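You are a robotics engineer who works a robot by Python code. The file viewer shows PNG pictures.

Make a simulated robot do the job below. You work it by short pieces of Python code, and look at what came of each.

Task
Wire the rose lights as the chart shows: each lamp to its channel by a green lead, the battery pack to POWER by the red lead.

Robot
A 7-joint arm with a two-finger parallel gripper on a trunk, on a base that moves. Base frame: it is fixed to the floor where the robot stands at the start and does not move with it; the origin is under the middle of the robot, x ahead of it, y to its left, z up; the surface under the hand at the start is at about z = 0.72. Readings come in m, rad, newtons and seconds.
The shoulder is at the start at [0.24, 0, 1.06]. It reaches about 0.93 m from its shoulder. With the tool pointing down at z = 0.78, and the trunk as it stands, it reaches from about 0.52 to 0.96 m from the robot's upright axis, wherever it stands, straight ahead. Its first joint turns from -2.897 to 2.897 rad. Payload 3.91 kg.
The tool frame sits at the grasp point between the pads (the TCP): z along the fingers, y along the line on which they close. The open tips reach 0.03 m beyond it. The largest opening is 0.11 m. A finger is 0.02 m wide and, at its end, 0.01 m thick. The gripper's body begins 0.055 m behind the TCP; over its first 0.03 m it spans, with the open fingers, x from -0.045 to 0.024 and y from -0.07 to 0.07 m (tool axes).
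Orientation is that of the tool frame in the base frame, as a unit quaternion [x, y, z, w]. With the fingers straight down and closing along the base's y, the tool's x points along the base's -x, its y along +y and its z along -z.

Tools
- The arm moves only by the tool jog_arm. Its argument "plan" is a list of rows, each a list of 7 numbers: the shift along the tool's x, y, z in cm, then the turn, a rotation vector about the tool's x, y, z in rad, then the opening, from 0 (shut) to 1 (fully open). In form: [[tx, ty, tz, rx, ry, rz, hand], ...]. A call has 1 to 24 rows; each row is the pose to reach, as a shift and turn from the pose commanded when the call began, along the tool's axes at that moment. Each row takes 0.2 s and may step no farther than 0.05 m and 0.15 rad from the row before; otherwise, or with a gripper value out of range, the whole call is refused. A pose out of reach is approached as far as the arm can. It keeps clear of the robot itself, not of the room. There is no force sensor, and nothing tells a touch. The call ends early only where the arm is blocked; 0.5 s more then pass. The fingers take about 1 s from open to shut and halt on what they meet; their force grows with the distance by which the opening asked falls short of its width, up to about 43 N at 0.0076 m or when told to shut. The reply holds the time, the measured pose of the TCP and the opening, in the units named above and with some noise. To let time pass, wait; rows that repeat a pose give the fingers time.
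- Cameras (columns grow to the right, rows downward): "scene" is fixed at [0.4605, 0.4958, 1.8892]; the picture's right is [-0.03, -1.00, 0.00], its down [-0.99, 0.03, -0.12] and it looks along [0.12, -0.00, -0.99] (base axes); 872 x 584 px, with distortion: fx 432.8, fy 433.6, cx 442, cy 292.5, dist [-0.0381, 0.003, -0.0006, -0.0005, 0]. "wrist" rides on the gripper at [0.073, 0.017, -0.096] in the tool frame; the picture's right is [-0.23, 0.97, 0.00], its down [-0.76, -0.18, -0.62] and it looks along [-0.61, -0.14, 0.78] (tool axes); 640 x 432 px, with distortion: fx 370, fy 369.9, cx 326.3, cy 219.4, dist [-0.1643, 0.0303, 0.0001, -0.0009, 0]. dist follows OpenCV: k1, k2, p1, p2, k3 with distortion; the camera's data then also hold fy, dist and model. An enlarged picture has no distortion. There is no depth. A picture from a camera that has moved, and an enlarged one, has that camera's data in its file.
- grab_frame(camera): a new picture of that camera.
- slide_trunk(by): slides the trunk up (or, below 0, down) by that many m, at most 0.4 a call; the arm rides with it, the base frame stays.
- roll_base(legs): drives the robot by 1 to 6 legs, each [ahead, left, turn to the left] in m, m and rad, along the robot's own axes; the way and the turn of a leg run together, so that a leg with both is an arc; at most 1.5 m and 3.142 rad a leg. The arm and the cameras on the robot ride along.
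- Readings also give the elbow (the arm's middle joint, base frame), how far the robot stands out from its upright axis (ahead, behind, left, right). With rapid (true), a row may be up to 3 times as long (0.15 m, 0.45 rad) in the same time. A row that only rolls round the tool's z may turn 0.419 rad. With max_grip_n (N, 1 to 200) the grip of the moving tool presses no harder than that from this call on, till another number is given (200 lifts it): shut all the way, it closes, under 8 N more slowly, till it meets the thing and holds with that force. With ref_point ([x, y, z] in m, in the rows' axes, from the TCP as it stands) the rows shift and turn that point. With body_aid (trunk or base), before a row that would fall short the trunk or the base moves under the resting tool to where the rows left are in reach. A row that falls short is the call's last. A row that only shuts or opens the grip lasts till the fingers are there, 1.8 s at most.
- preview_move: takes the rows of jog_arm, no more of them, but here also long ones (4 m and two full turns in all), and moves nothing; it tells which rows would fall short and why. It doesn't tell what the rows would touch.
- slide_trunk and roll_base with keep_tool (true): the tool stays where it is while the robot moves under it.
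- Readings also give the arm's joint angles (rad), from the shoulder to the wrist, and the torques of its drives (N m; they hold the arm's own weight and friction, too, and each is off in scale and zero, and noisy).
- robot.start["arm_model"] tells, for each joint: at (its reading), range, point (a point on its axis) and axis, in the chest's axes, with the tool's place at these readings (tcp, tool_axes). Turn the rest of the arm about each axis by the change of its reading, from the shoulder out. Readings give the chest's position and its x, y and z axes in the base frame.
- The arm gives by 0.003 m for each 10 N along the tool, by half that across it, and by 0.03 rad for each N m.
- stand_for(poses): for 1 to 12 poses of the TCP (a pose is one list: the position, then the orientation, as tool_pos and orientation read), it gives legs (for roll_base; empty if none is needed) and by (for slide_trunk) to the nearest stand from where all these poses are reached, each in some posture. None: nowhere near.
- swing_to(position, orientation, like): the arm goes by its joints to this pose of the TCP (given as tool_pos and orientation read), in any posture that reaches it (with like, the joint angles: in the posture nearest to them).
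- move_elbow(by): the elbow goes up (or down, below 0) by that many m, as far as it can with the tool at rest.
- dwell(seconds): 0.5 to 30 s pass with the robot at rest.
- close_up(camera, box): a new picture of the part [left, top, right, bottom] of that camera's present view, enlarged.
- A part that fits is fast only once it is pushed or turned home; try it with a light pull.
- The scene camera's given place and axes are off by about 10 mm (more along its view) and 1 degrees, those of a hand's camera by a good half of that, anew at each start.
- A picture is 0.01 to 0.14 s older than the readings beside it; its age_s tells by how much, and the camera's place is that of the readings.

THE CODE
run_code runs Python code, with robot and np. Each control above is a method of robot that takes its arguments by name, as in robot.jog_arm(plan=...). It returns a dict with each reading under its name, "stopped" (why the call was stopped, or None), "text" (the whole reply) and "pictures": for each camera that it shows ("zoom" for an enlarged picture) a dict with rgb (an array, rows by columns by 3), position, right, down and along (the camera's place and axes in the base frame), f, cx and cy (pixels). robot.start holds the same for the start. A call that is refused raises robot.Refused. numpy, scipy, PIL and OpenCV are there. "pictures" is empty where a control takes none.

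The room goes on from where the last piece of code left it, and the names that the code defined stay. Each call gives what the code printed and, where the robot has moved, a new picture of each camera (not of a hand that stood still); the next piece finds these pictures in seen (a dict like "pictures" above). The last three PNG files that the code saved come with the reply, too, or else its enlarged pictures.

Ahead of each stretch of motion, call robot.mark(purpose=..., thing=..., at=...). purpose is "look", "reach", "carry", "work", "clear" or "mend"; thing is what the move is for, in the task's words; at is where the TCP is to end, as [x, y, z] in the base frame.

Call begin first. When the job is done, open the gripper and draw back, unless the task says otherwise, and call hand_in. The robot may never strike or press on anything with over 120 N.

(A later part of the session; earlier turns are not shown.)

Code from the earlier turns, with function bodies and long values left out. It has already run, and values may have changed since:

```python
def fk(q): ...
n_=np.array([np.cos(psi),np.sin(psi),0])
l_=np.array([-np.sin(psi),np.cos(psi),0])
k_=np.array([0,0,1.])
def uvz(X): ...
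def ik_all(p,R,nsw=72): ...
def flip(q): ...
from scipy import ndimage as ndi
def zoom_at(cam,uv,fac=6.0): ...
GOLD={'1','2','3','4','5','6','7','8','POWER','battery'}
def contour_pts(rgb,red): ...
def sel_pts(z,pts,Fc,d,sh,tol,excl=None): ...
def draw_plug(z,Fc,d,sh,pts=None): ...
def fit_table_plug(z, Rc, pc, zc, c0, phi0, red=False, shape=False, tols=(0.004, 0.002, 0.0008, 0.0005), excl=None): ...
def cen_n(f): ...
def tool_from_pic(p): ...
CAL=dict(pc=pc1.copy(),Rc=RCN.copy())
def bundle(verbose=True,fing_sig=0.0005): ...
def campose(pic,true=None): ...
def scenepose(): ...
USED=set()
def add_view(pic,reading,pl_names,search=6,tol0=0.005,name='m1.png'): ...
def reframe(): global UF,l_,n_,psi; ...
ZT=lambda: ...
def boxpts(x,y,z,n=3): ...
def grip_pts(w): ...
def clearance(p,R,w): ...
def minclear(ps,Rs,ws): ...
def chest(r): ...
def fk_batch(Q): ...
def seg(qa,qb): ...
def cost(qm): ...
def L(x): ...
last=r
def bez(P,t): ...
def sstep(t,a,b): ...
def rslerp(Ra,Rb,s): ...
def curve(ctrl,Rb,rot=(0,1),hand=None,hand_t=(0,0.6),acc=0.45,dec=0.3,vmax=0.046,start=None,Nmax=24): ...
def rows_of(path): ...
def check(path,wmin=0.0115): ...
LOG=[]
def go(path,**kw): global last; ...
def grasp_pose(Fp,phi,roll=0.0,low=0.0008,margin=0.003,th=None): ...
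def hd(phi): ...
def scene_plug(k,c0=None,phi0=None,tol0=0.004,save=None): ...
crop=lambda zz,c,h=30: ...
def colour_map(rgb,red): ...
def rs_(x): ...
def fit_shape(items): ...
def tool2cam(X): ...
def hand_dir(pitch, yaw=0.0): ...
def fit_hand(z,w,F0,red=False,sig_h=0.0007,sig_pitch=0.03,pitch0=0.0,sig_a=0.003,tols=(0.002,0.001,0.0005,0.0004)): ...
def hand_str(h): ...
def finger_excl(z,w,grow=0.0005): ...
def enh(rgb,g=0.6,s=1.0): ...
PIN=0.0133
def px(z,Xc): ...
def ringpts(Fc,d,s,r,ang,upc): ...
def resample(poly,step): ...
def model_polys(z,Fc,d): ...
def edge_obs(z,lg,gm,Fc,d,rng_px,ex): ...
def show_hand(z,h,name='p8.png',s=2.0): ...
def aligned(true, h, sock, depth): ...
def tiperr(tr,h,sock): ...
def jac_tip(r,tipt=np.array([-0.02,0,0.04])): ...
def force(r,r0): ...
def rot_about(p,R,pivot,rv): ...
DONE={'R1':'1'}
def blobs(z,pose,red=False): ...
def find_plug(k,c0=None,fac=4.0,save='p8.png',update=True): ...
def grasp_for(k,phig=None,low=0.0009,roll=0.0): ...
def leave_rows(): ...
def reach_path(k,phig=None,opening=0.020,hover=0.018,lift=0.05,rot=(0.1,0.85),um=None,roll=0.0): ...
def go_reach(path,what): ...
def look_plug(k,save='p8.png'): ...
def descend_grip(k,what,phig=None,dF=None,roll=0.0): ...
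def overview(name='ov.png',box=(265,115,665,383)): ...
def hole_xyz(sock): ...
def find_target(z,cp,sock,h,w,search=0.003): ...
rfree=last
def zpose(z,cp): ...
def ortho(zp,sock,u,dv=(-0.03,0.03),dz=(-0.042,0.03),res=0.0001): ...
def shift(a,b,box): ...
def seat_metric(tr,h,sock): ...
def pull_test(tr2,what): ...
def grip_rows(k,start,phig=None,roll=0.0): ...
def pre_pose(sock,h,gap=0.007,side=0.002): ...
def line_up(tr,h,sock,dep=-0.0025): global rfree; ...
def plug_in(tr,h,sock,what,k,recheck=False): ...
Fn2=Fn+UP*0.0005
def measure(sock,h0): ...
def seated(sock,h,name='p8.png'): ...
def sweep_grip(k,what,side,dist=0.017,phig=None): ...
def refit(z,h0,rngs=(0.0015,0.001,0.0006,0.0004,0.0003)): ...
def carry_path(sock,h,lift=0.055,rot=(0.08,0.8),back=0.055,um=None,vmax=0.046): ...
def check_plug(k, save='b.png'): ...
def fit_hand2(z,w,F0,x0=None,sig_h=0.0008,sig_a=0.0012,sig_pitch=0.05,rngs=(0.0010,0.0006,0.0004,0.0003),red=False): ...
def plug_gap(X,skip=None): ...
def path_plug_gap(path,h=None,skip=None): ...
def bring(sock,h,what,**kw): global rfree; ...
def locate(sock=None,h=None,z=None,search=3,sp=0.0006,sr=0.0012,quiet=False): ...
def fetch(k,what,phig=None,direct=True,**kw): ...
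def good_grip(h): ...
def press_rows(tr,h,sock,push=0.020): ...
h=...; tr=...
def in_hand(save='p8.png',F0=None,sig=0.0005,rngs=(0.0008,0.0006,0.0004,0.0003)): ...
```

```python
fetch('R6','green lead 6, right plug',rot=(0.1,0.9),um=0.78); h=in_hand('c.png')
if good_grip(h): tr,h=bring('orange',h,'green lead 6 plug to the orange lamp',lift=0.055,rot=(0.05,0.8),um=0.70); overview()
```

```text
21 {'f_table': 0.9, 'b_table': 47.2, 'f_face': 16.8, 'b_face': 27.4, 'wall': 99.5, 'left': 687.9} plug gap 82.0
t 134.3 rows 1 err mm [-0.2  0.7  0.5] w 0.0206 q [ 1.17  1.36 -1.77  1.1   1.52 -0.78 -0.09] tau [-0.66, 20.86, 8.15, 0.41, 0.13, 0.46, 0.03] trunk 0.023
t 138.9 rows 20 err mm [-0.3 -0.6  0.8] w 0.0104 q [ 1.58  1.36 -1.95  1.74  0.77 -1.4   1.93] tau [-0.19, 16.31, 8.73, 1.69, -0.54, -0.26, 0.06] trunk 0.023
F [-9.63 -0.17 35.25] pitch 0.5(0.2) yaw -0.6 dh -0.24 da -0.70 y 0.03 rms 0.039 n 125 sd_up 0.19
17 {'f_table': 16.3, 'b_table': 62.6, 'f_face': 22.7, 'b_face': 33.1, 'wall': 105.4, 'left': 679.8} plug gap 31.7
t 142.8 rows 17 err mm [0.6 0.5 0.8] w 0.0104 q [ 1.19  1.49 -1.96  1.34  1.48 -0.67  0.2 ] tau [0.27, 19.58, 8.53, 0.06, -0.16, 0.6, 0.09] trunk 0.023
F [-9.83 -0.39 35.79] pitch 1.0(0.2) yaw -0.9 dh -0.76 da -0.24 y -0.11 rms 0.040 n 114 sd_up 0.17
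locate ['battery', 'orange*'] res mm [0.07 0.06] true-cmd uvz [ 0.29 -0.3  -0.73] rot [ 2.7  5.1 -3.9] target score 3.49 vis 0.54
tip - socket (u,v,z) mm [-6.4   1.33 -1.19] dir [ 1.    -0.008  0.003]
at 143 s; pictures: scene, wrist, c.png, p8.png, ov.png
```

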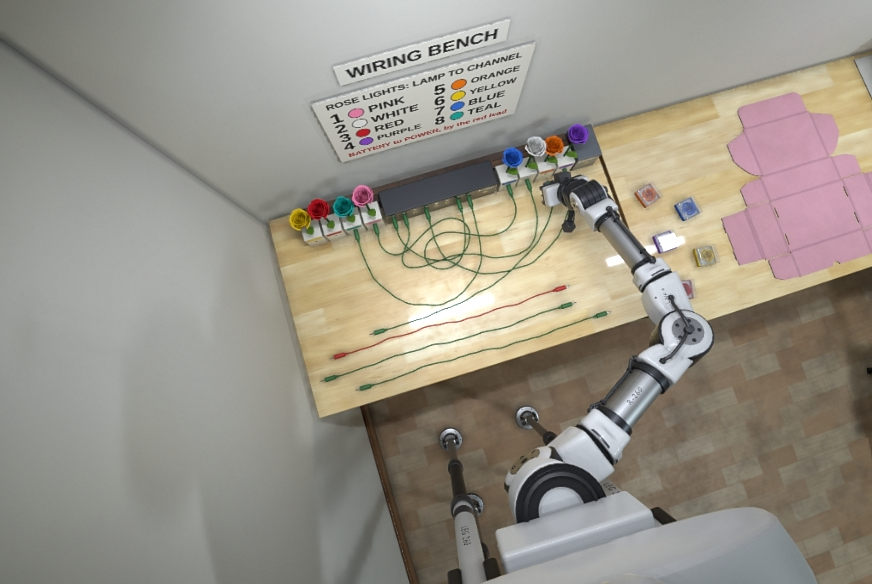

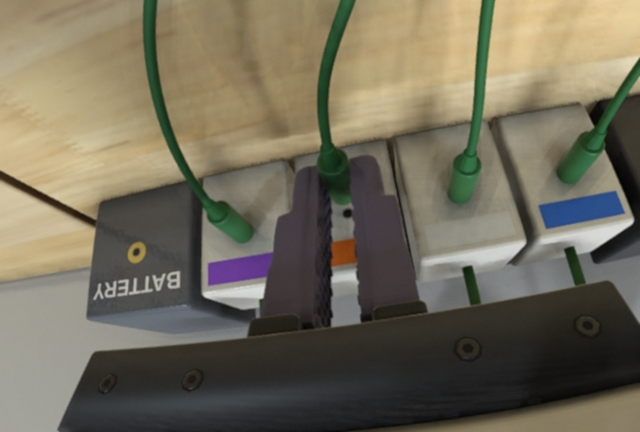

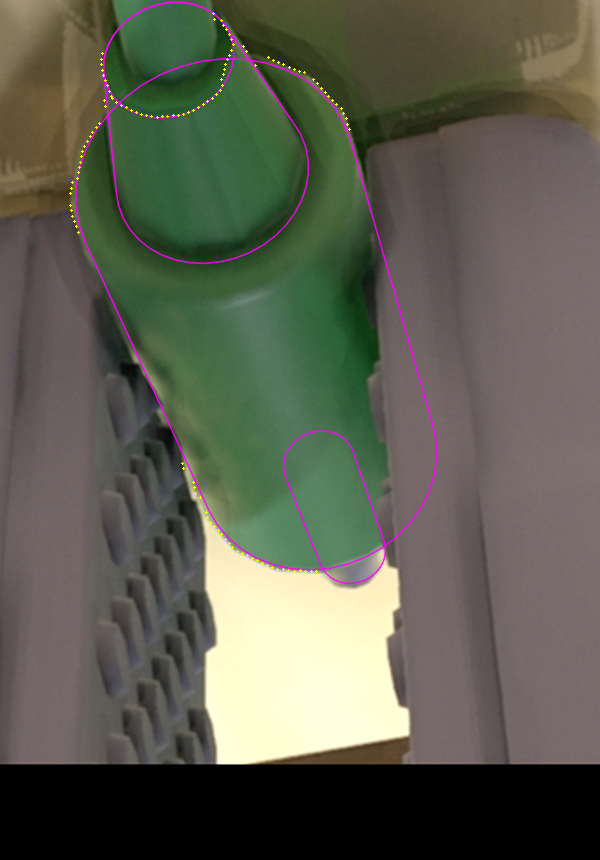

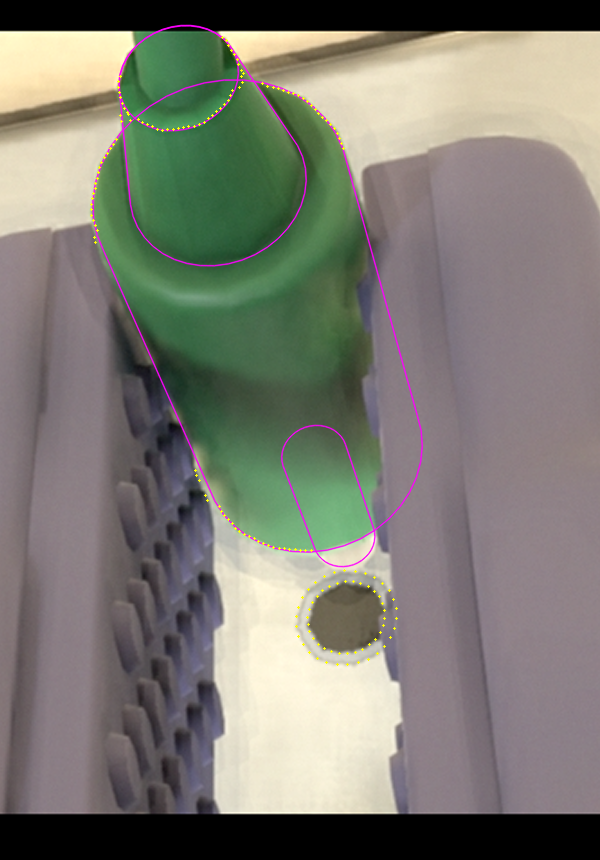

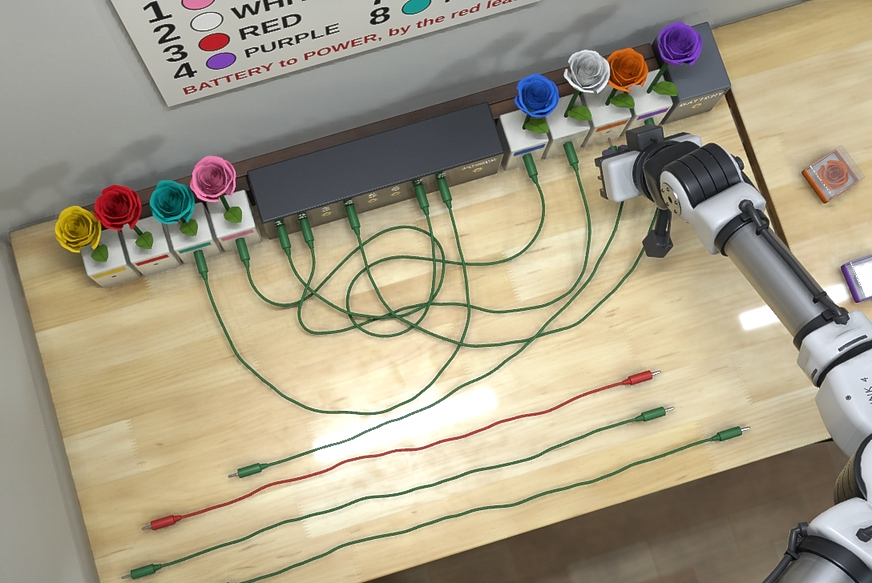

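```python
def direct_gap(z,h,tr,sock):
    Rc=tr[1]@CAL['Rc']; upc=k_@Rc; lc=l_@Rc; gold=sock in GOLD; dv=-0.0025
    zs=np.arange(0.0035,0.0095,0.00005) if gold else np.arange(0.0105,0.017,0.00005)
    im=ndi.gaussian_filter(np.asarray(z['rgb']).astype(float),(0.8,0.8,0)); P=px(z,h['Fc']+lc*dv+np.outer(zs,upc))
    prof=np.array([ndi.map_coordinates(im[...,c],[P[:,1],P[:,0]],order=1) for c in range(3)])
    if gold:
        g=-np.gradient(prof[0]); znom=np.sqrt(0.00607**2-dv**2)
        cand=np.nonzero((g[1:-1]>=g[:-2])&(g[1:-1]>=g[2:])&(g[1:-1]>0.35*g.max()))[0]+1; j=cand[-1] if len(cand) else int(np.argmax(g))
    else: j=int(np.argmax(np.linalg.norm(np.gradient(prof,axis=1),axis=0))); znom=0.0128
    X=h['Fc']+lc*dv+upc*zs[j]; te=-(X@upc)/(X@(n_@Rc)); return round(float((zs[j]-znom)/te*1000),2)
def seated(sock,h,name='p8.png'):
    tr2,_=locate(search=4,sp=0.0007); z=zoom_at('wrist',[338,190],4.6); h2=refit(z,h); h2['gap']=direct_gap(z,h2,tr2,sock)
    print('tip',tiperr(tr2,h2,sock),'pitch in hand %.1f'%np.degrees(h2['pitch']),'SEAT',seat_metric(tr2,h2,sock),'direct gap',h2['gap'],'force',force(last,rfree)); show_hand(z,dict(h2,P=np.zeros((0,2))),name,s=1.8); return tr2,h2
def plug_in(tr,h,sock,what,k,recheck=False):
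    robot.mark(purpose='work',thing=what,at=L(aligned(tr,h,sock,PIN)[0]))
    if recheck: tr,h=line_up(tr,h,sock)
    e=tiperr(tr,h,sock); assert np.hypot(e[1],e[2])<4.5 and -10<e[0]<-0.8, e
    go(press_rows(tr,h,sock)); tr2,h2=seated(sock,h,'a.png'); s2=seat_metric(tr2,h2,sock)
    if (s2<-0.5 and h2['gap']>0.7) or abs(s2)>2.5: print('NOT SEATED?'); return False,tr2,h2
    pull_test(tr2,what); tr3,h3=seated(sock,h2,'a.png'); s3=seat_metric(tr3,h3,sock); ok=abs(h3['gap']-h2['gap'])<0.6 or abs(s3-s2)<0.4
    print('HOLDS' if ok else 'MOVED',s2,s3,h2['gap'],h3['gap'])
    if ok: USED.add(sock); DONE[k]=sock
    return ok,tr3,h3
ok,tr3,h3=plug_in(tr,h,'orange','green lead 6 plug into the orange lamp','R6')
find_plug('L6',save='b.png'); overview()
```

```text
t 144.5 rows 8 err mm [-6.2 -0.9 -1. ] w 0.0104 q [ 1.13  1.46 -1.92  1.24  1.52 -0.7   0.11] tau [-3.32, 23.2, 13.02, -2.29, -0.77, 3.36, 0.02] trunk 0.023
locate ['battery'] res mm [0.01] true-cmd uvz [-5.23  0.17 -0.68] rot [ 1.2 18.3 -0.2] 
tip [14.12  0.49  0.  ] pitch in hand 1.4 SEAT 0.08 direct gap -0.61 force [14.7 -2.6  0.2]
t 145.2 rows 2 err mm [ 1.2  1.3 -1. ] w 0.0104 q [ 1.14  1.46 -1.92  1.25  1.51 -0.7   0.13] tau [0.27, 19.03, 7.5, 0.72, 0.14, -0.06, 0.08] trunk 0.023
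locate ['battery'] res mm [0.01] true-cmd uvz [ 2.67  0.12 -0.83] rot [-3.3 -4.6 -4. ] 
tip [14.41  0.36 -0.13] pitch in hand 1.4 SEAT -0.03 direct gap -0.62 force [-3.7  1.4  0.5]
HOLDS 0.08 -0.03 -0.61 -0.62
L6 uv [0.67   0.4914] heading 89.9 rms 0.172 moved mm 7.4
at 145 s; pictures: scene, wrist, a.png, b.png, ov.png
```

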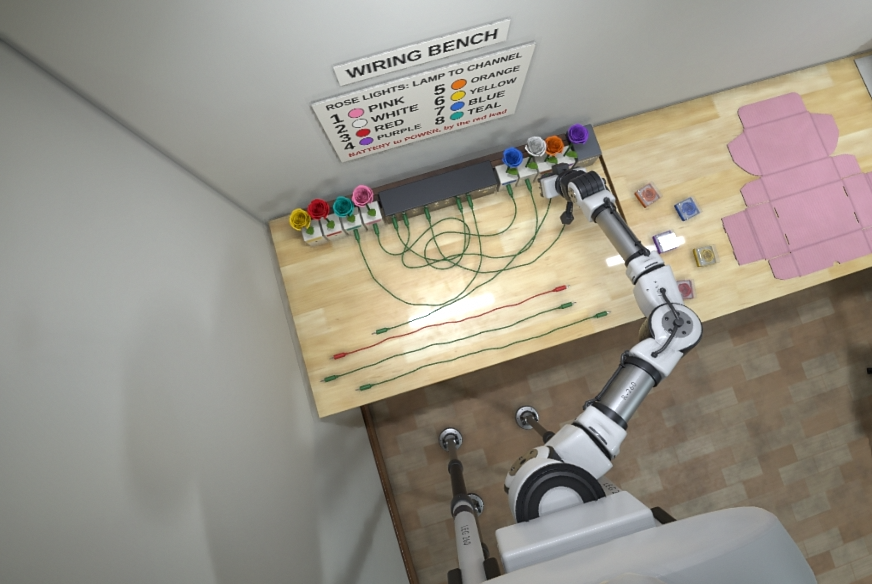

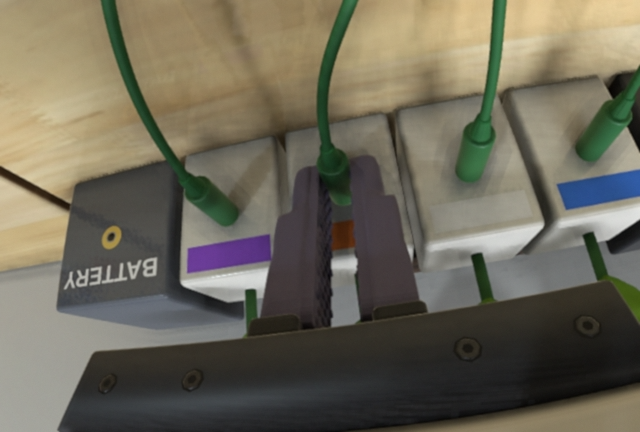

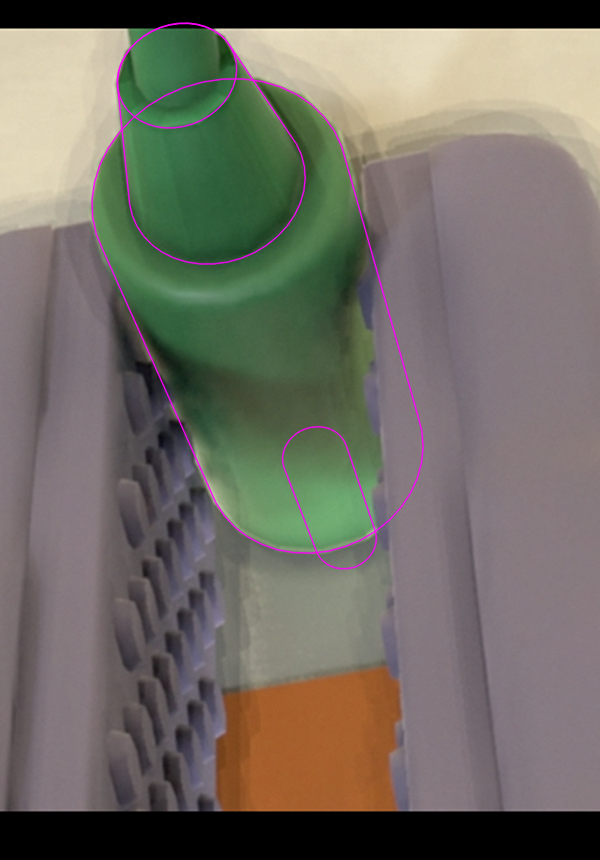

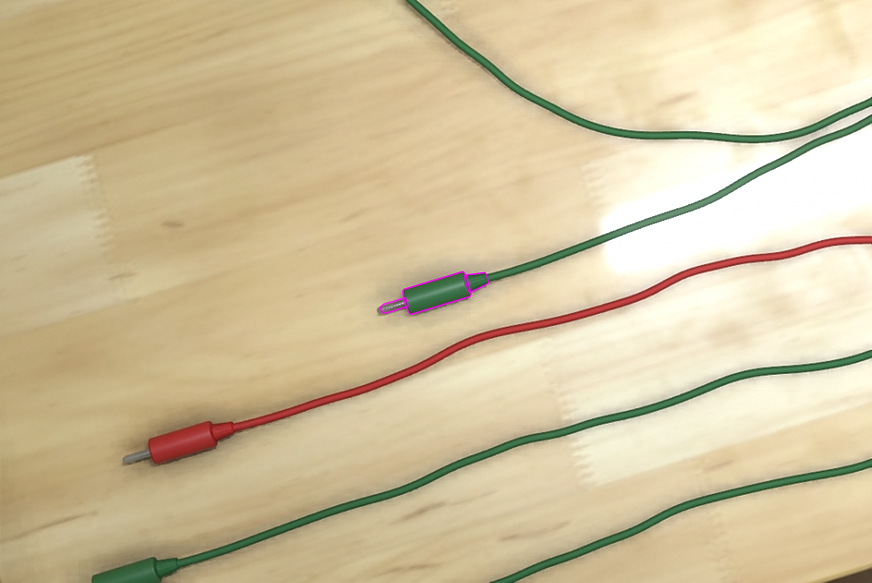

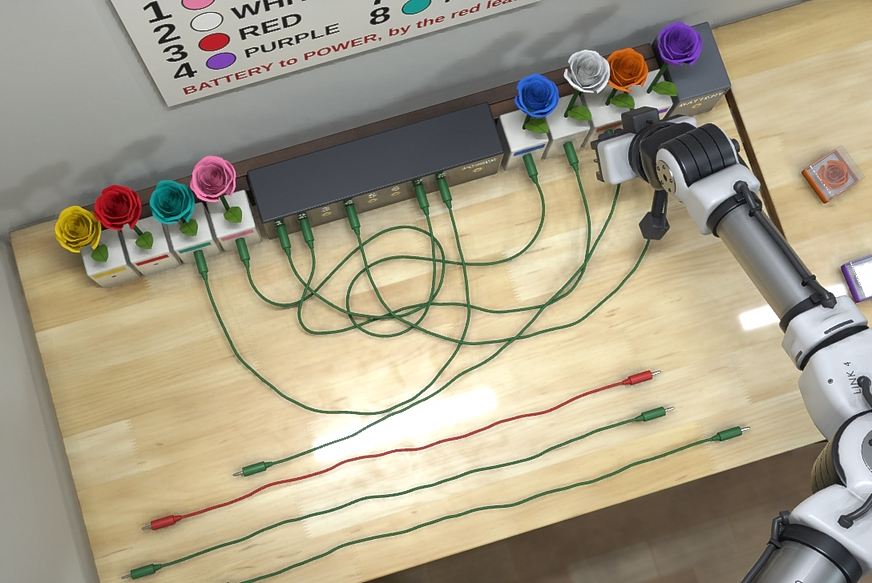

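```python
fetch('L6','green lead 6, left plug',rot=(0.1,0.88),um=0.80); h=in_hand('c.png')
if good_grip(h): tr,h=bring('5',h,'green lead 6 plug to channel 5',lift=0.065,rot=(0.03,0.6),um=0.65,back=0.07); overview()
```

```text
23 {'f_table': 0.9, 'b_table': 47.2, 'f_face': 16.0, 'b_face': 25.5, 'wall': 98.7, 'left': 202.4} plug gap 28.4
t 145.9 rows 1 err mm [-0.5  1.7 -0.7] w 0.0202 q [ 1.14  1.47 -1.92  1.25  1.52 -0.7   0.13] tau [-0.34, 19.54, 8.94, -0.44, 0.04, 0.4, 0.02] trunk 0.023
t 151.0 rows 22 err mm [ 0.7 -0.5 -1. ] w 0.0104 q [ 0.68  1.42 -2.08  2.05  1.26 -0.68 -0.16] tau [-0.22, 13.32, 8.12, 2.67, 0.09, 0.51, 0.11] trunk 0.023
F [-10.88   0.13  35.24] pitch 0.2(0.1) yaw 0.2 dh 0.49 da 0.38 y 0.08 rms 0.030 n 123 sd_up 0.19
19 {'f_table': 14.7, 'b_table': 61.0, 'f_face': 23.4, 'b_face': 34.4, 'wall': 106.1, 'left': 202.8} plug gap 8.2
t 155.1 rows 19 err mm [ 1.1 -0.  -1.7] w 0.0103 q [ 0.91  1.2  -1.73  1.74  0.75 -1.15  0.96] tau [-0.11, 14.84, 9.07, 3.34, -0.55, 0.34, 0.11] trunk 0.023
F [-10.63   0.21  35.16] pitch 0.0(0.1) yaw 0.3 dh 0.49 da 0.13 y 0.10 rms 0.035 n 112 sd_up 0.16
locate ['3', 'POWER', '5*'] res mm [0.04 0.03 0.07] true-cmd uvz [ 0.88 -1.11 -1.2 ] rot [ 0.7 -4.8 -2.9] target score 4.29 vis 0.37
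tip - socket (u,v,z) mm [-6.26  0.91 -1.1 ] dir [1.    0.    0.002]
at 155 s; pictures: scene, wrist, c.png, p8.png, ov.png
```

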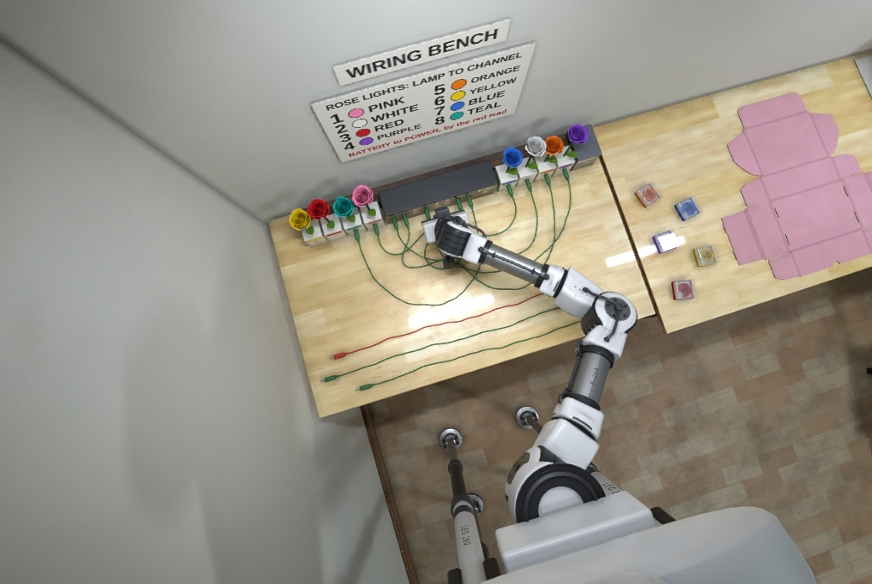

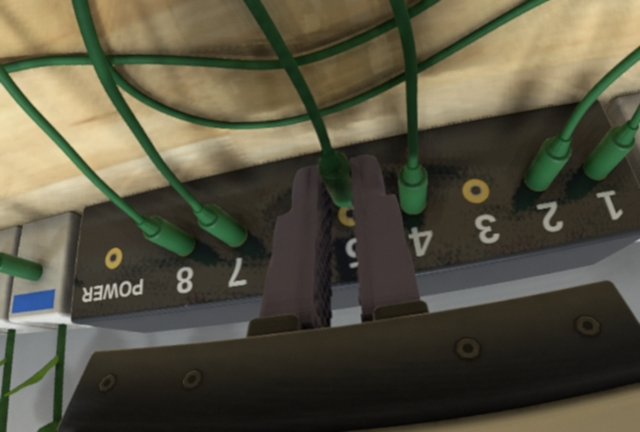

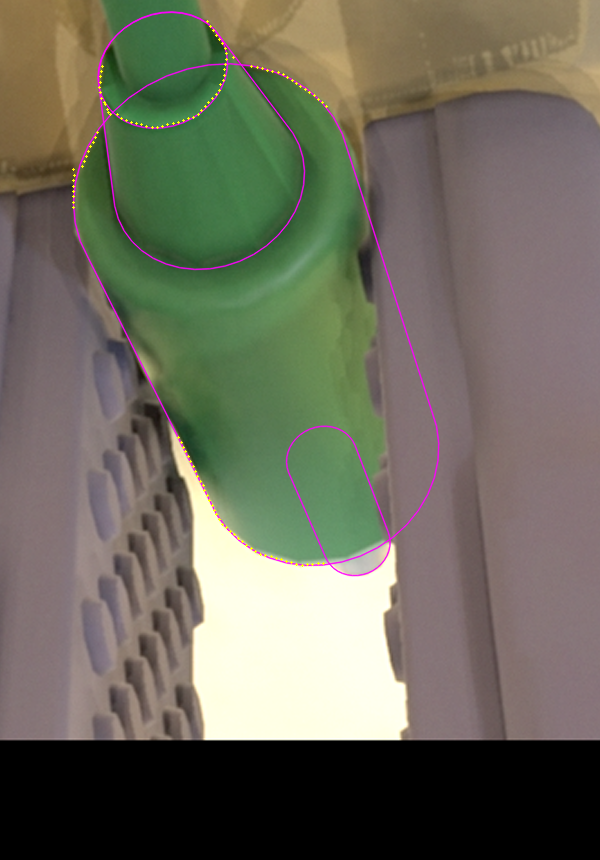

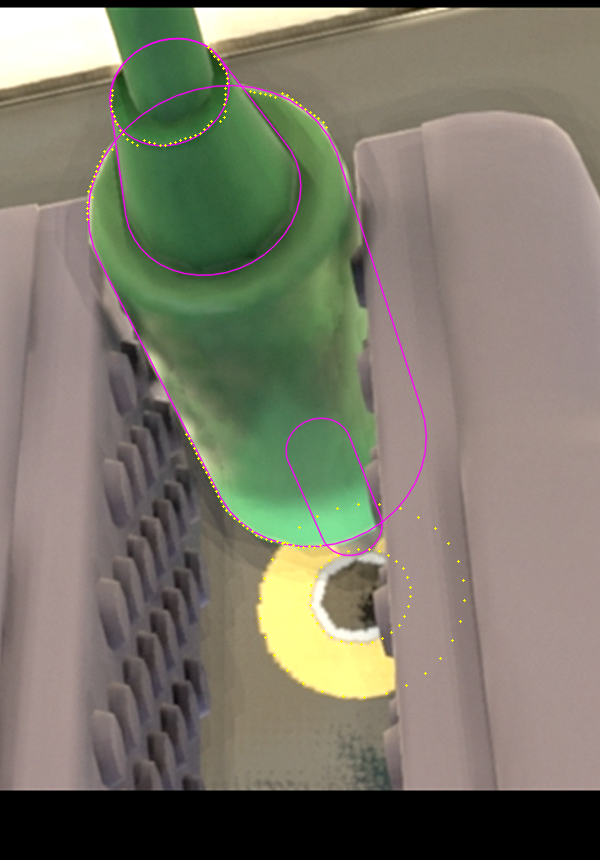

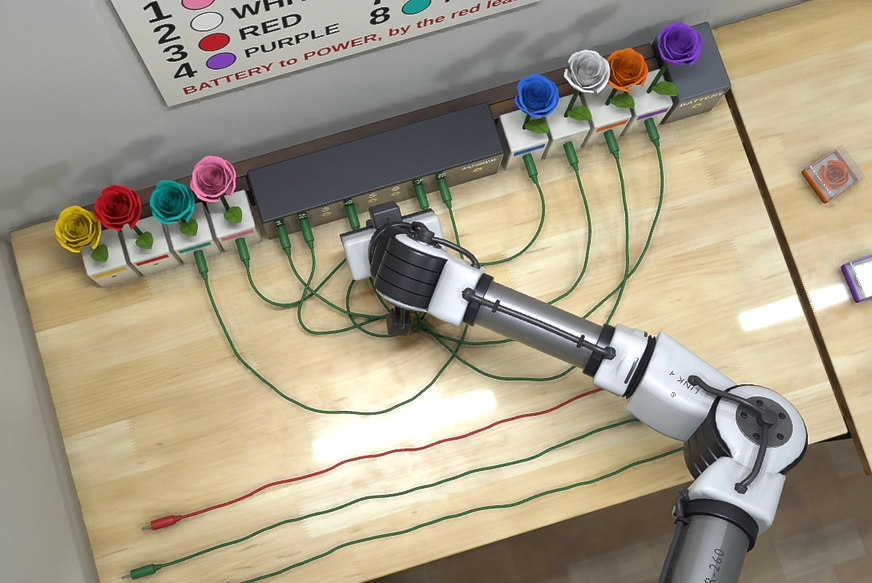

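```python
ok,tr3,h3=plug_in(tr,h,'5','green lead 6 plug into channel 5','L6'); print(last['elbow'])
find_plug('L7',save='b.png'); overview()
```

```text
t 156.9 rows 8 err mm [-5.9 -2.4  0.4] w 0.0103 q [ 0.86  1.21 -1.71  1.65  0.79 -1.14  0.93] tau [-1.24, 18.63, 13.09, 0.67, -2.55, 2.69, 0.11] trunk 0.023
locate ['3', 'POWER'] res mm [0.03 0.05] true-cmd uvz [-5.76 -0.35 -0.47] rot [-2.8 16.5 -4. ] 
tip [12.76  0.05  0.7 ] pitch in hand 0.9 SEAT 0.64 direct gap -0.86 force [16.8  1.6 -1. ]
t 157.5 rows 2 err mm [1.8 0.  0.1] w 0.0103 q [ 0.87  1.21 -1.71  1.66  0.78 -1.13  0.93] tau [0.65, 14.81, 7.79, 3.72, 0.19, -0.43, 0.13] trunk 0.023
locate ['3', 'POWER'] res mm [0.02 0.03] true-cmd uvz [ 2.36 -0.14 -0.66] rot [ 1.  -4.5  2.7] 
tip [12.71  0.06  0.79] pitch in hand 1.0 SEAT 0.63 direct gap -0.99 force [-5.8 -1.2  1.2]
HOLDS 0.64 0.63 -0.86 -0.99
[0.5209, 0.1702, 1.012]
L7 uv [0.6389 0.6172] heading 89.9 rms 0.113 moved mm 0.2
at 158 s; pictures: scene, wrist, a.png, b.png, ov.png
```

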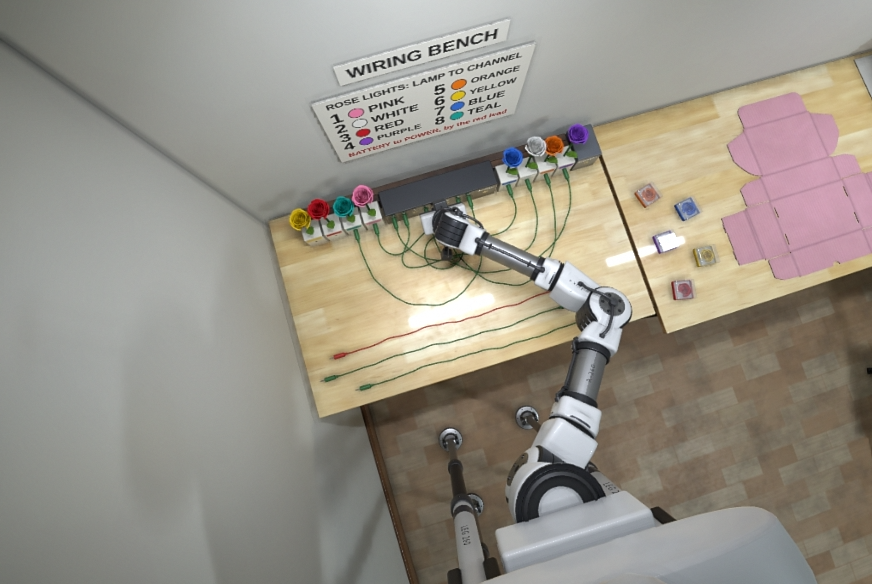

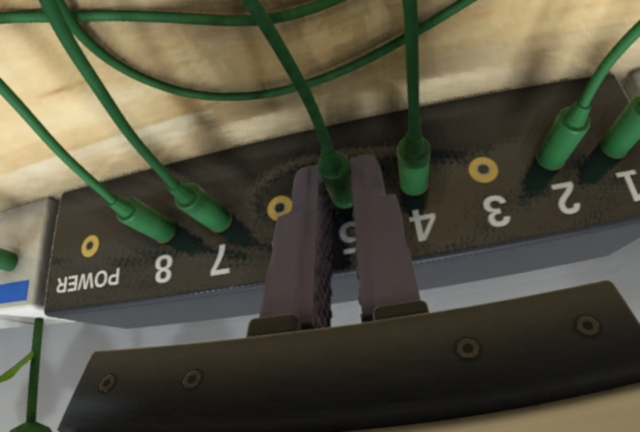

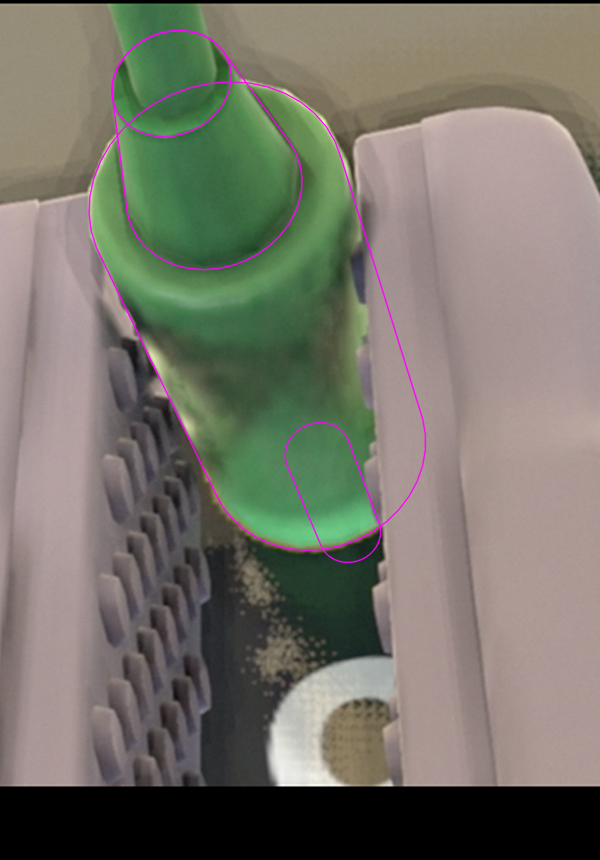

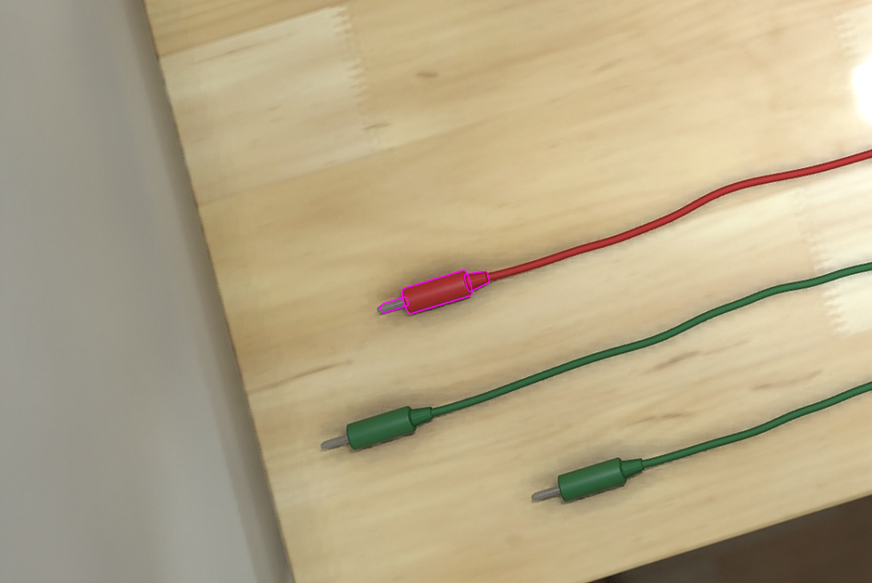

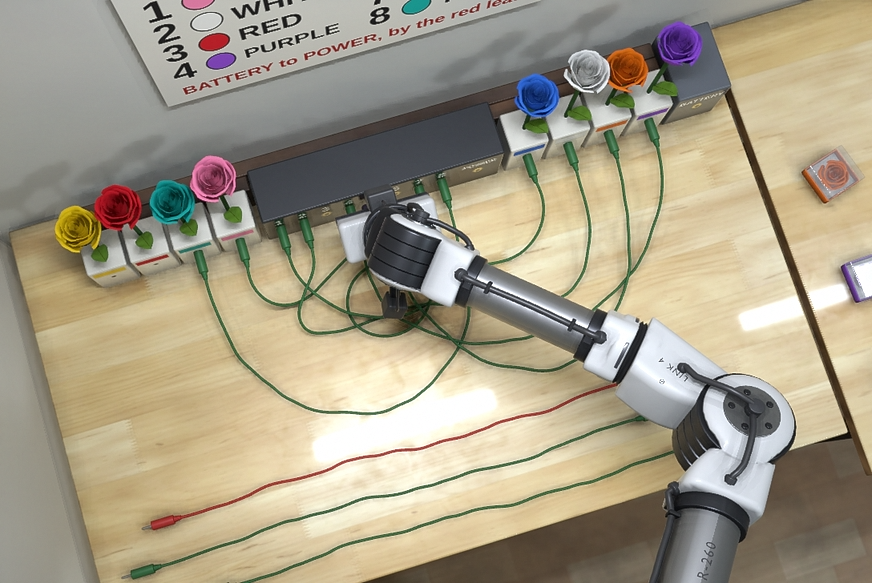

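```python
find_plug('L8',save=None)
fetch('L8','green lead 8, left plug',rot=(0.1,0.85),um=0.78); h=in_hand('c.png'); print(last['elbow'])
if good_grip(h): tr,h=bring('red',h,'green lead 8 plug to the red lamp',lift=0.07,rot=(0.05,0.75),um=0.62,back=0.07); overview(); print(last['elbow'])
```

```text
L8 uv [0.5886 0.6565] heading 90.0 rms 0.157 moved mm 0.1
21 {'f_table': 0.9, 'b_table': 47.2, 'f_face': 17.5, 'b_face': 27.9, 'wall': 100.2, 'left': 37.4} plug gap 5.0
t 158.3 rows 1 err mm [-0.3 -0.1 -0.2] w 0.0195 q [ 0.87  1.21 -1.71  1.66  0.79 -1.14  0.93] tau [-0.66, 16.17, 9.39, 2.66, -0.33, 0.22, 0.04] trunk 0.023
t 163.1 rows 20 err mm [ 0.1 -1.7 -0.5] w 0.0106 q [ 0.28  1.17 -1.92  1.98  0.93 -0.93  0.26] tau [-0.07, 12.26, 8.41, 4.04, -0.13, 0.51, 0.09] trunk 0.023
F [-10.7    0.18  35.23] pitch 0.1(0.2) yaw 0.3 dh 0.43 da 0.23 y 0.09 rms 0.036 n 127 sd_up 0.19
[0.557, 0.3562, 0.9935]
18 {'f_table': 18.7, 'b_table': 65.0, 'f_face': 23.7, 'b_face': 34.8, 'wall': 106.4, 'left': 37.8} plug gap 35.7
t 167.3 rows 18 err mm [ 0.9 -1.2 -0.8] w 0.0106 q [ 0.21  1.09 -1.5   1.42  0.6  -1.37  1.24] tau [-0.11, 17.45, 8.28, 3.95, -0.52, 0.26, 0.07] trunk 0.023
F [-10.71   0.1   35.44] pitch 0.0(0.2) yaw 0.2 dh 0.29 da 0.34 y 0.03 rms 0.060 n 114 sd_up 0.17
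locate ['yellow', 'red*'] res mm [0.06 0.03] true-cmd uvz [ 0.91 -1.56 -1.72] rot [-1.8  0.7 -0.2] target score 3.25 vis 0.39
tip - socket (u,v,z) mm [-5.99  0.29 -1.95] dir [ 1.    -0.001 -0.003]
[0.5495, 0.3816, 0.981]
at 167 s; pictures: scene, wrist, c.png, p8.png, ov.png
```

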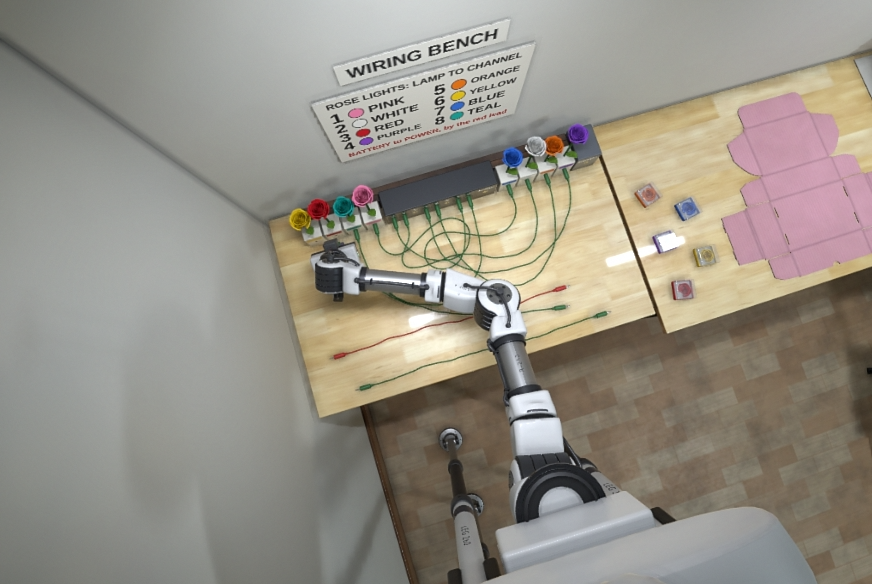

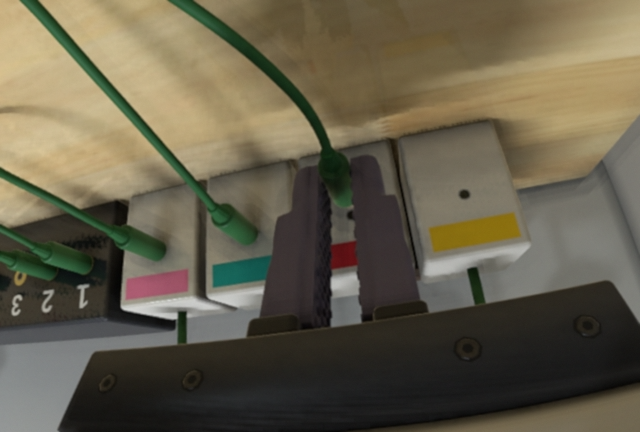

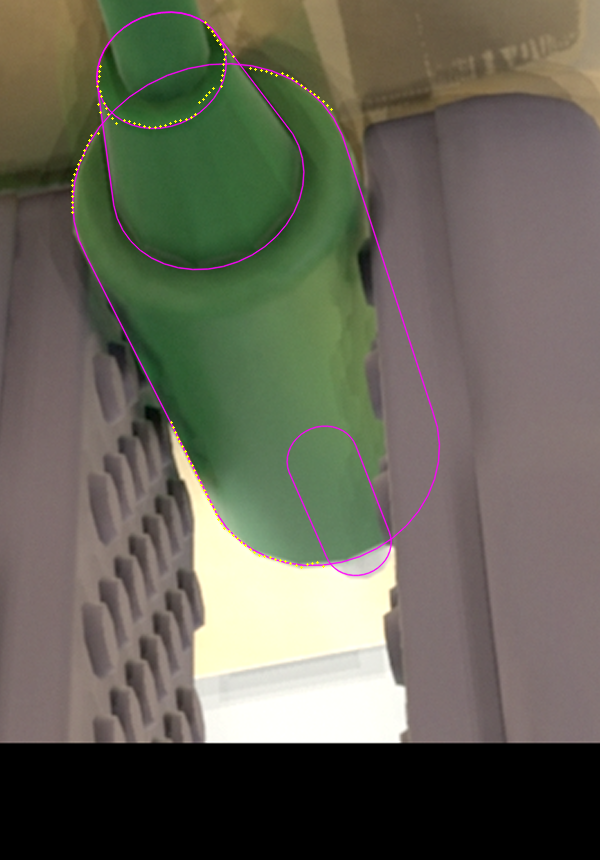

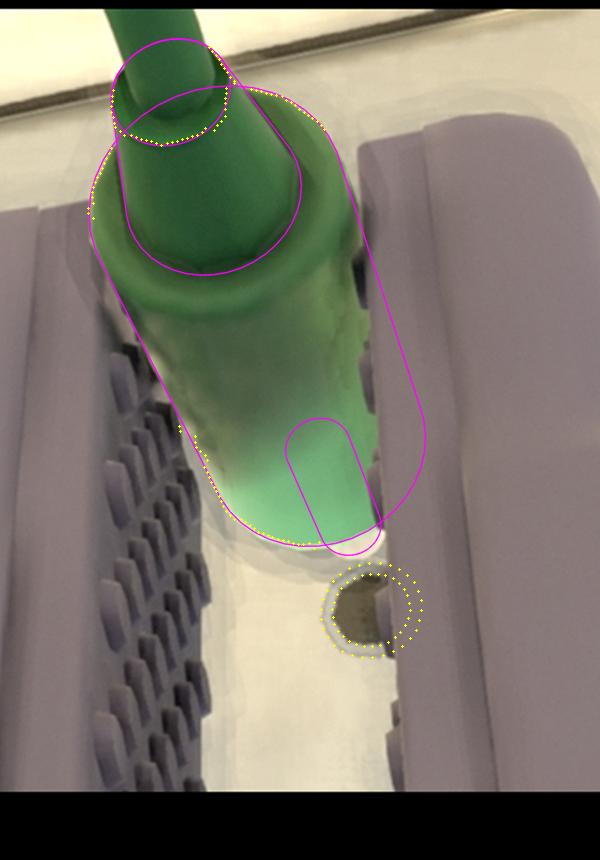

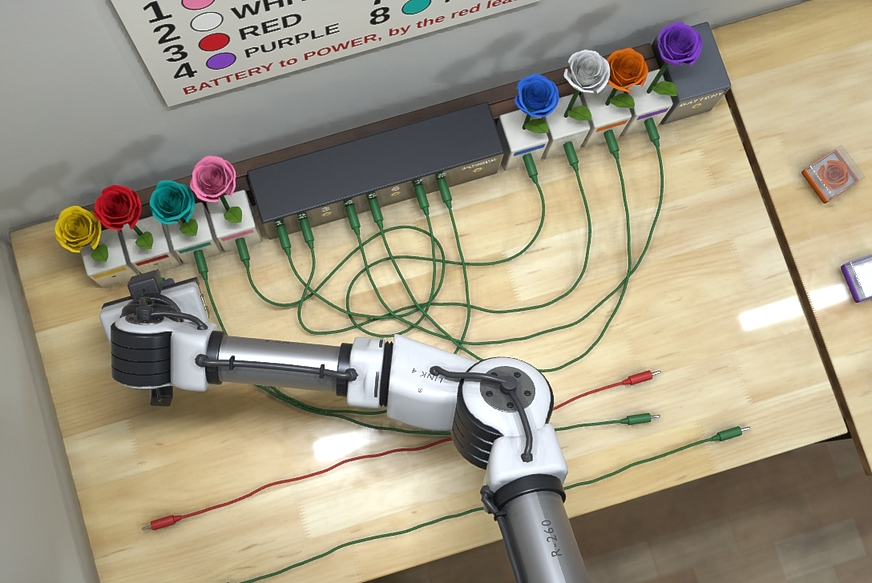

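```python
ok,tr3,h3=plug_in(tr,h,'red','green lead 8 plug into the red lamp','L8'); print(last['elbow'])
find_plug('R8',save='b.png'); overview()
```

```text
t 169.0 rows 8 err mm [-4.  -2.5 -1.1] w 0.0106 q [ 0.17  1.11 -1.48  1.34  0.62 -1.34  1.19] tau [1.34, 22.72, 10.79, 2.12, -2.62, 2.17, -0.01] trunk 0.023
locate ['yellow'] res mm [0.01] true-cmd uvz [-4.89 -0.74 -1.27] rot [-8.3 18.7  1.1] 
tip [13.73 -0.03  0.27] pitch in hand 0.4 SEAT 0.35 direct gap -0.9 force [13.5  3.7  0.2]
t 169.7 rows 2 err mm [ 2.9  0.2 -0.4] w 0.0106 q [ 0.18  1.1  -1.48  1.35  0.61 -1.35  1.19] tau [0.13, 17.29, 7.44, 3.96, -0.31, -0.14, 0.17] trunk 0.023
locate ['yellow'] res mm [0.01] true-cmd uvz [ 2.45 -0.09 -0.54] rot [ 1.3 -0.8  0.8] 
tip [13.71 -0.05  0.27] pitch in hand 0.4 SEAT 0.3 direct gap -0.9 force [-1.8 -1.2  0.2]
HOLDS 0.35 0.3 -0.9 -0.9
[0.5476, 0.3926, 0.983]
R8 uv [0.5922 0.023 ] heading -101.9 rms 0.262 moved mm 29.7
at 170 s; pictures: scene, wrist, a.png, b.png, ov.png
```

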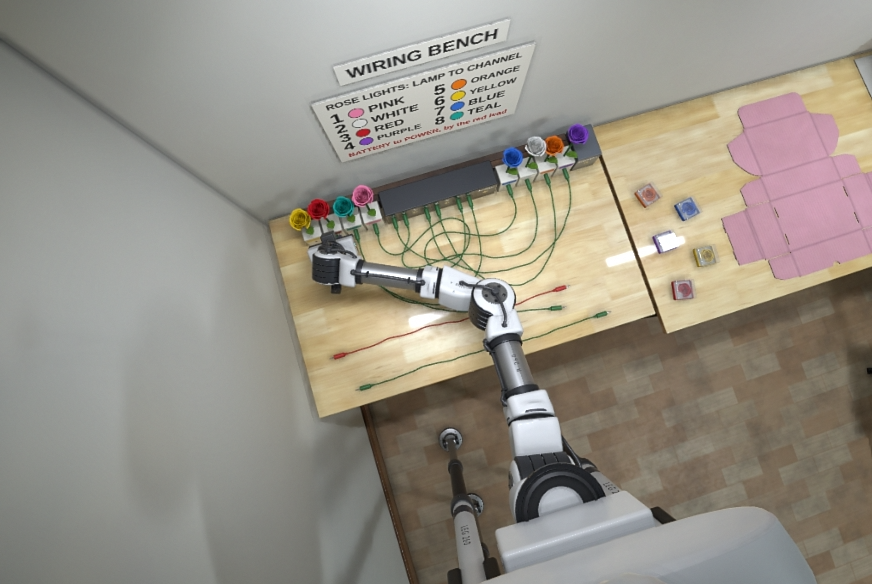

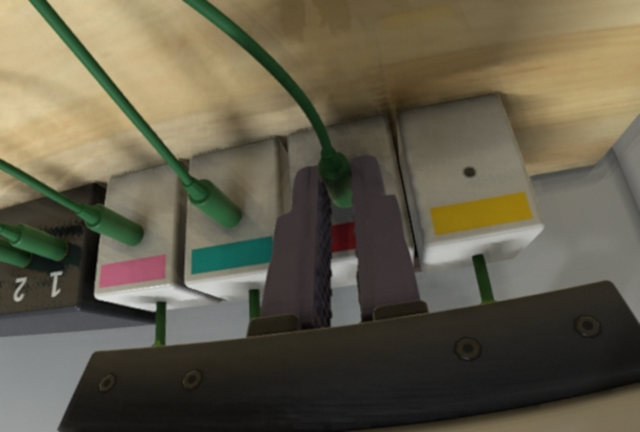

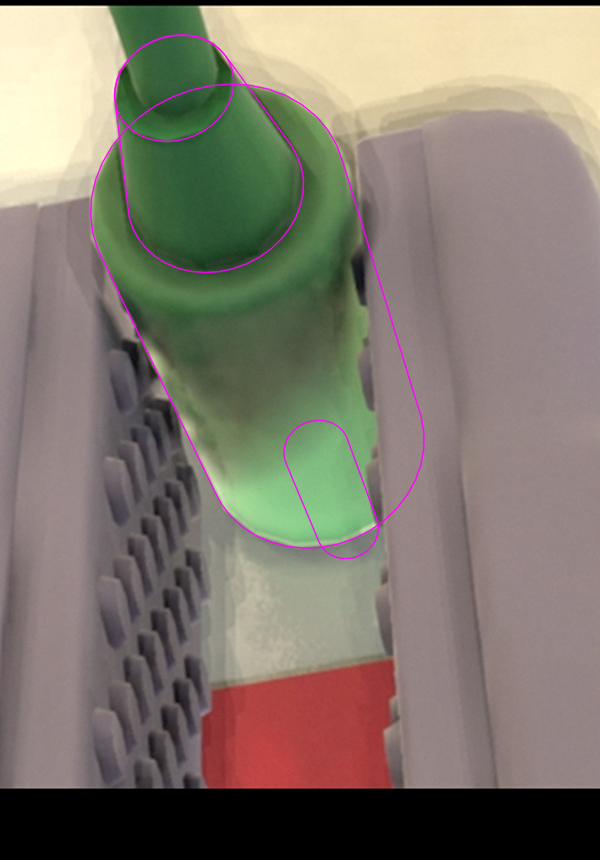

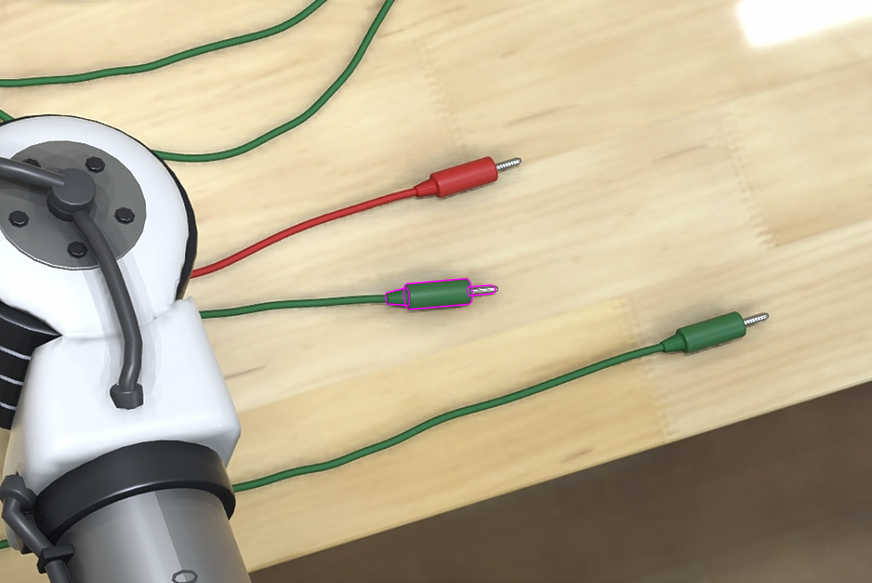

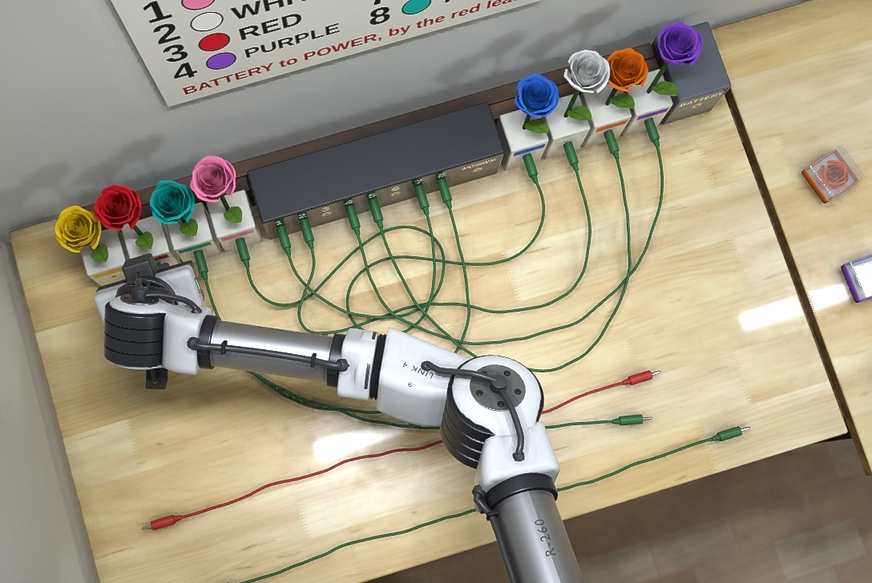

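```python
def swivel(r):
    cp_,cR_=chest(r); q=np.array(r['joint angles']); p,R,pts,_=fk(q); o=ik_all(p,R,144); return min(o,key=lambda s:np.linalg.norm(flip(s[1])-q))[0]
print('swivel now',swivel(last),[round(swivel(x[2]),2) for x in LOG[-40::3]])
cpos,cR=chest(last)
for k in ('R8','R9','L9','R7'):
    pg,Rg=grasp_for(k); o=ik_all(cR.T@(pg-cpos),cR.T@Rg,36)
    for sw in (1.22,1.57,1.75,1.92):
        q=flip(min(o,key=lambda s:abs(s[0]-sw))[1]); print(k,sw,q.round(2),uvz(fk_batch(q[None])[2])[0].round(2))
path=reach_path('R8',rot=(0.1,0.88),um=0.76); path+=grip_rows('R8',path[-1]); print(len(path)); print(robot.preview_move(plan=rows_of(path[:24]))['text'])
```

```text
swivel now 1.9634954084936203 [np.float64(1.35), np.float64(1.31), np.float64(1.35), np.float64(1.35), np.float64(1.05), np.float64(1.18), np.float64(1.53), np.float64(1.48), np.float64(1.53), np.float64(1.31), np.float64(1.35), np.float64(1.75), np.float64(1.75), np.float64(1.96)]
R8 1.22 [ 1.34  1.58 -2.24  2.2   0.94 -1.53  2.79] [ 0.41 -0.09  1.12]
R8 1.57 [ 1.52  1.32 -2.1   2.2   0.76 -1.76  2.58] [ 0.35 -0.09  1.04]
R8 1.75 [ 1.6   1.18 -2.05  2.2   0.66 -1.87  2.46] [ 0.33 -0.07  0.99]
R8 1.92 [ 1.67  1.04 -2.    2.2   0.53 -1.95  2.33] [ 0.31 -0.05  0.95]
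R9 1.22 [ 1.76  1.58 -2.24  2.21  0.68 -1.35  2.28] [ 0.26 -0.1   1.12]
R9 1.57 [ 1.94  1.32 -2.11  2.21  0.55 -1.53  2.02] [ 0.21 -0.08  1.04]
R9 1.75 [ 2.02  1.18 -2.05  2.21  0.47 -1.61  1.88] [ 0.19 -0.05  0.99]
R9 1.92 [ 2.1   1.04 -2.01  2.21  0.38 -1.67  1.74] [ 0.18 -0.02  0.95]
L9 1.22 [ 0.26  1.58 -2.26  2.25  0.65 -0.63  0.83] [0.67 0.18 1.12]
L9 1.57 [ 0.45  1.32 -2.13  2.25  0.77 -0.84  0.48] [0.63 0.13 1.04]
L9 1.75 [ 0.53  1.19 -2.09  2.25  0.78 -0.95  0.33] [0.61 0.11 0.99]
L9 1.92 [ 0.61  1.05 -2.05  2.25  0.78 -1.06  0.2 ] [0.58 0.1  0.95]
R7 1.22 [ 1.35  1.57 -2.2   2.11  0.87 -1.45  2.52] [ 0.41 -0.09  1.12]
R7 1.57 [ 1.51  1.31 -2.05  2.11  0.7  -1.66  2.31] [ 0.36 -0.09  1.04]
R7 1.75 [ 1.58  1.18 -1.99  2.11  0.59 -1.75  2.18] [ 0.33 -0.07  0.99]
R7 1.92 [ 1.65  1.04 -1.93  2.11  0.48 -1.83  2.05] [ 0.32 -0.05  0.95]
23
every row is in reach
at 170 s; pictures: scene, wrist
```

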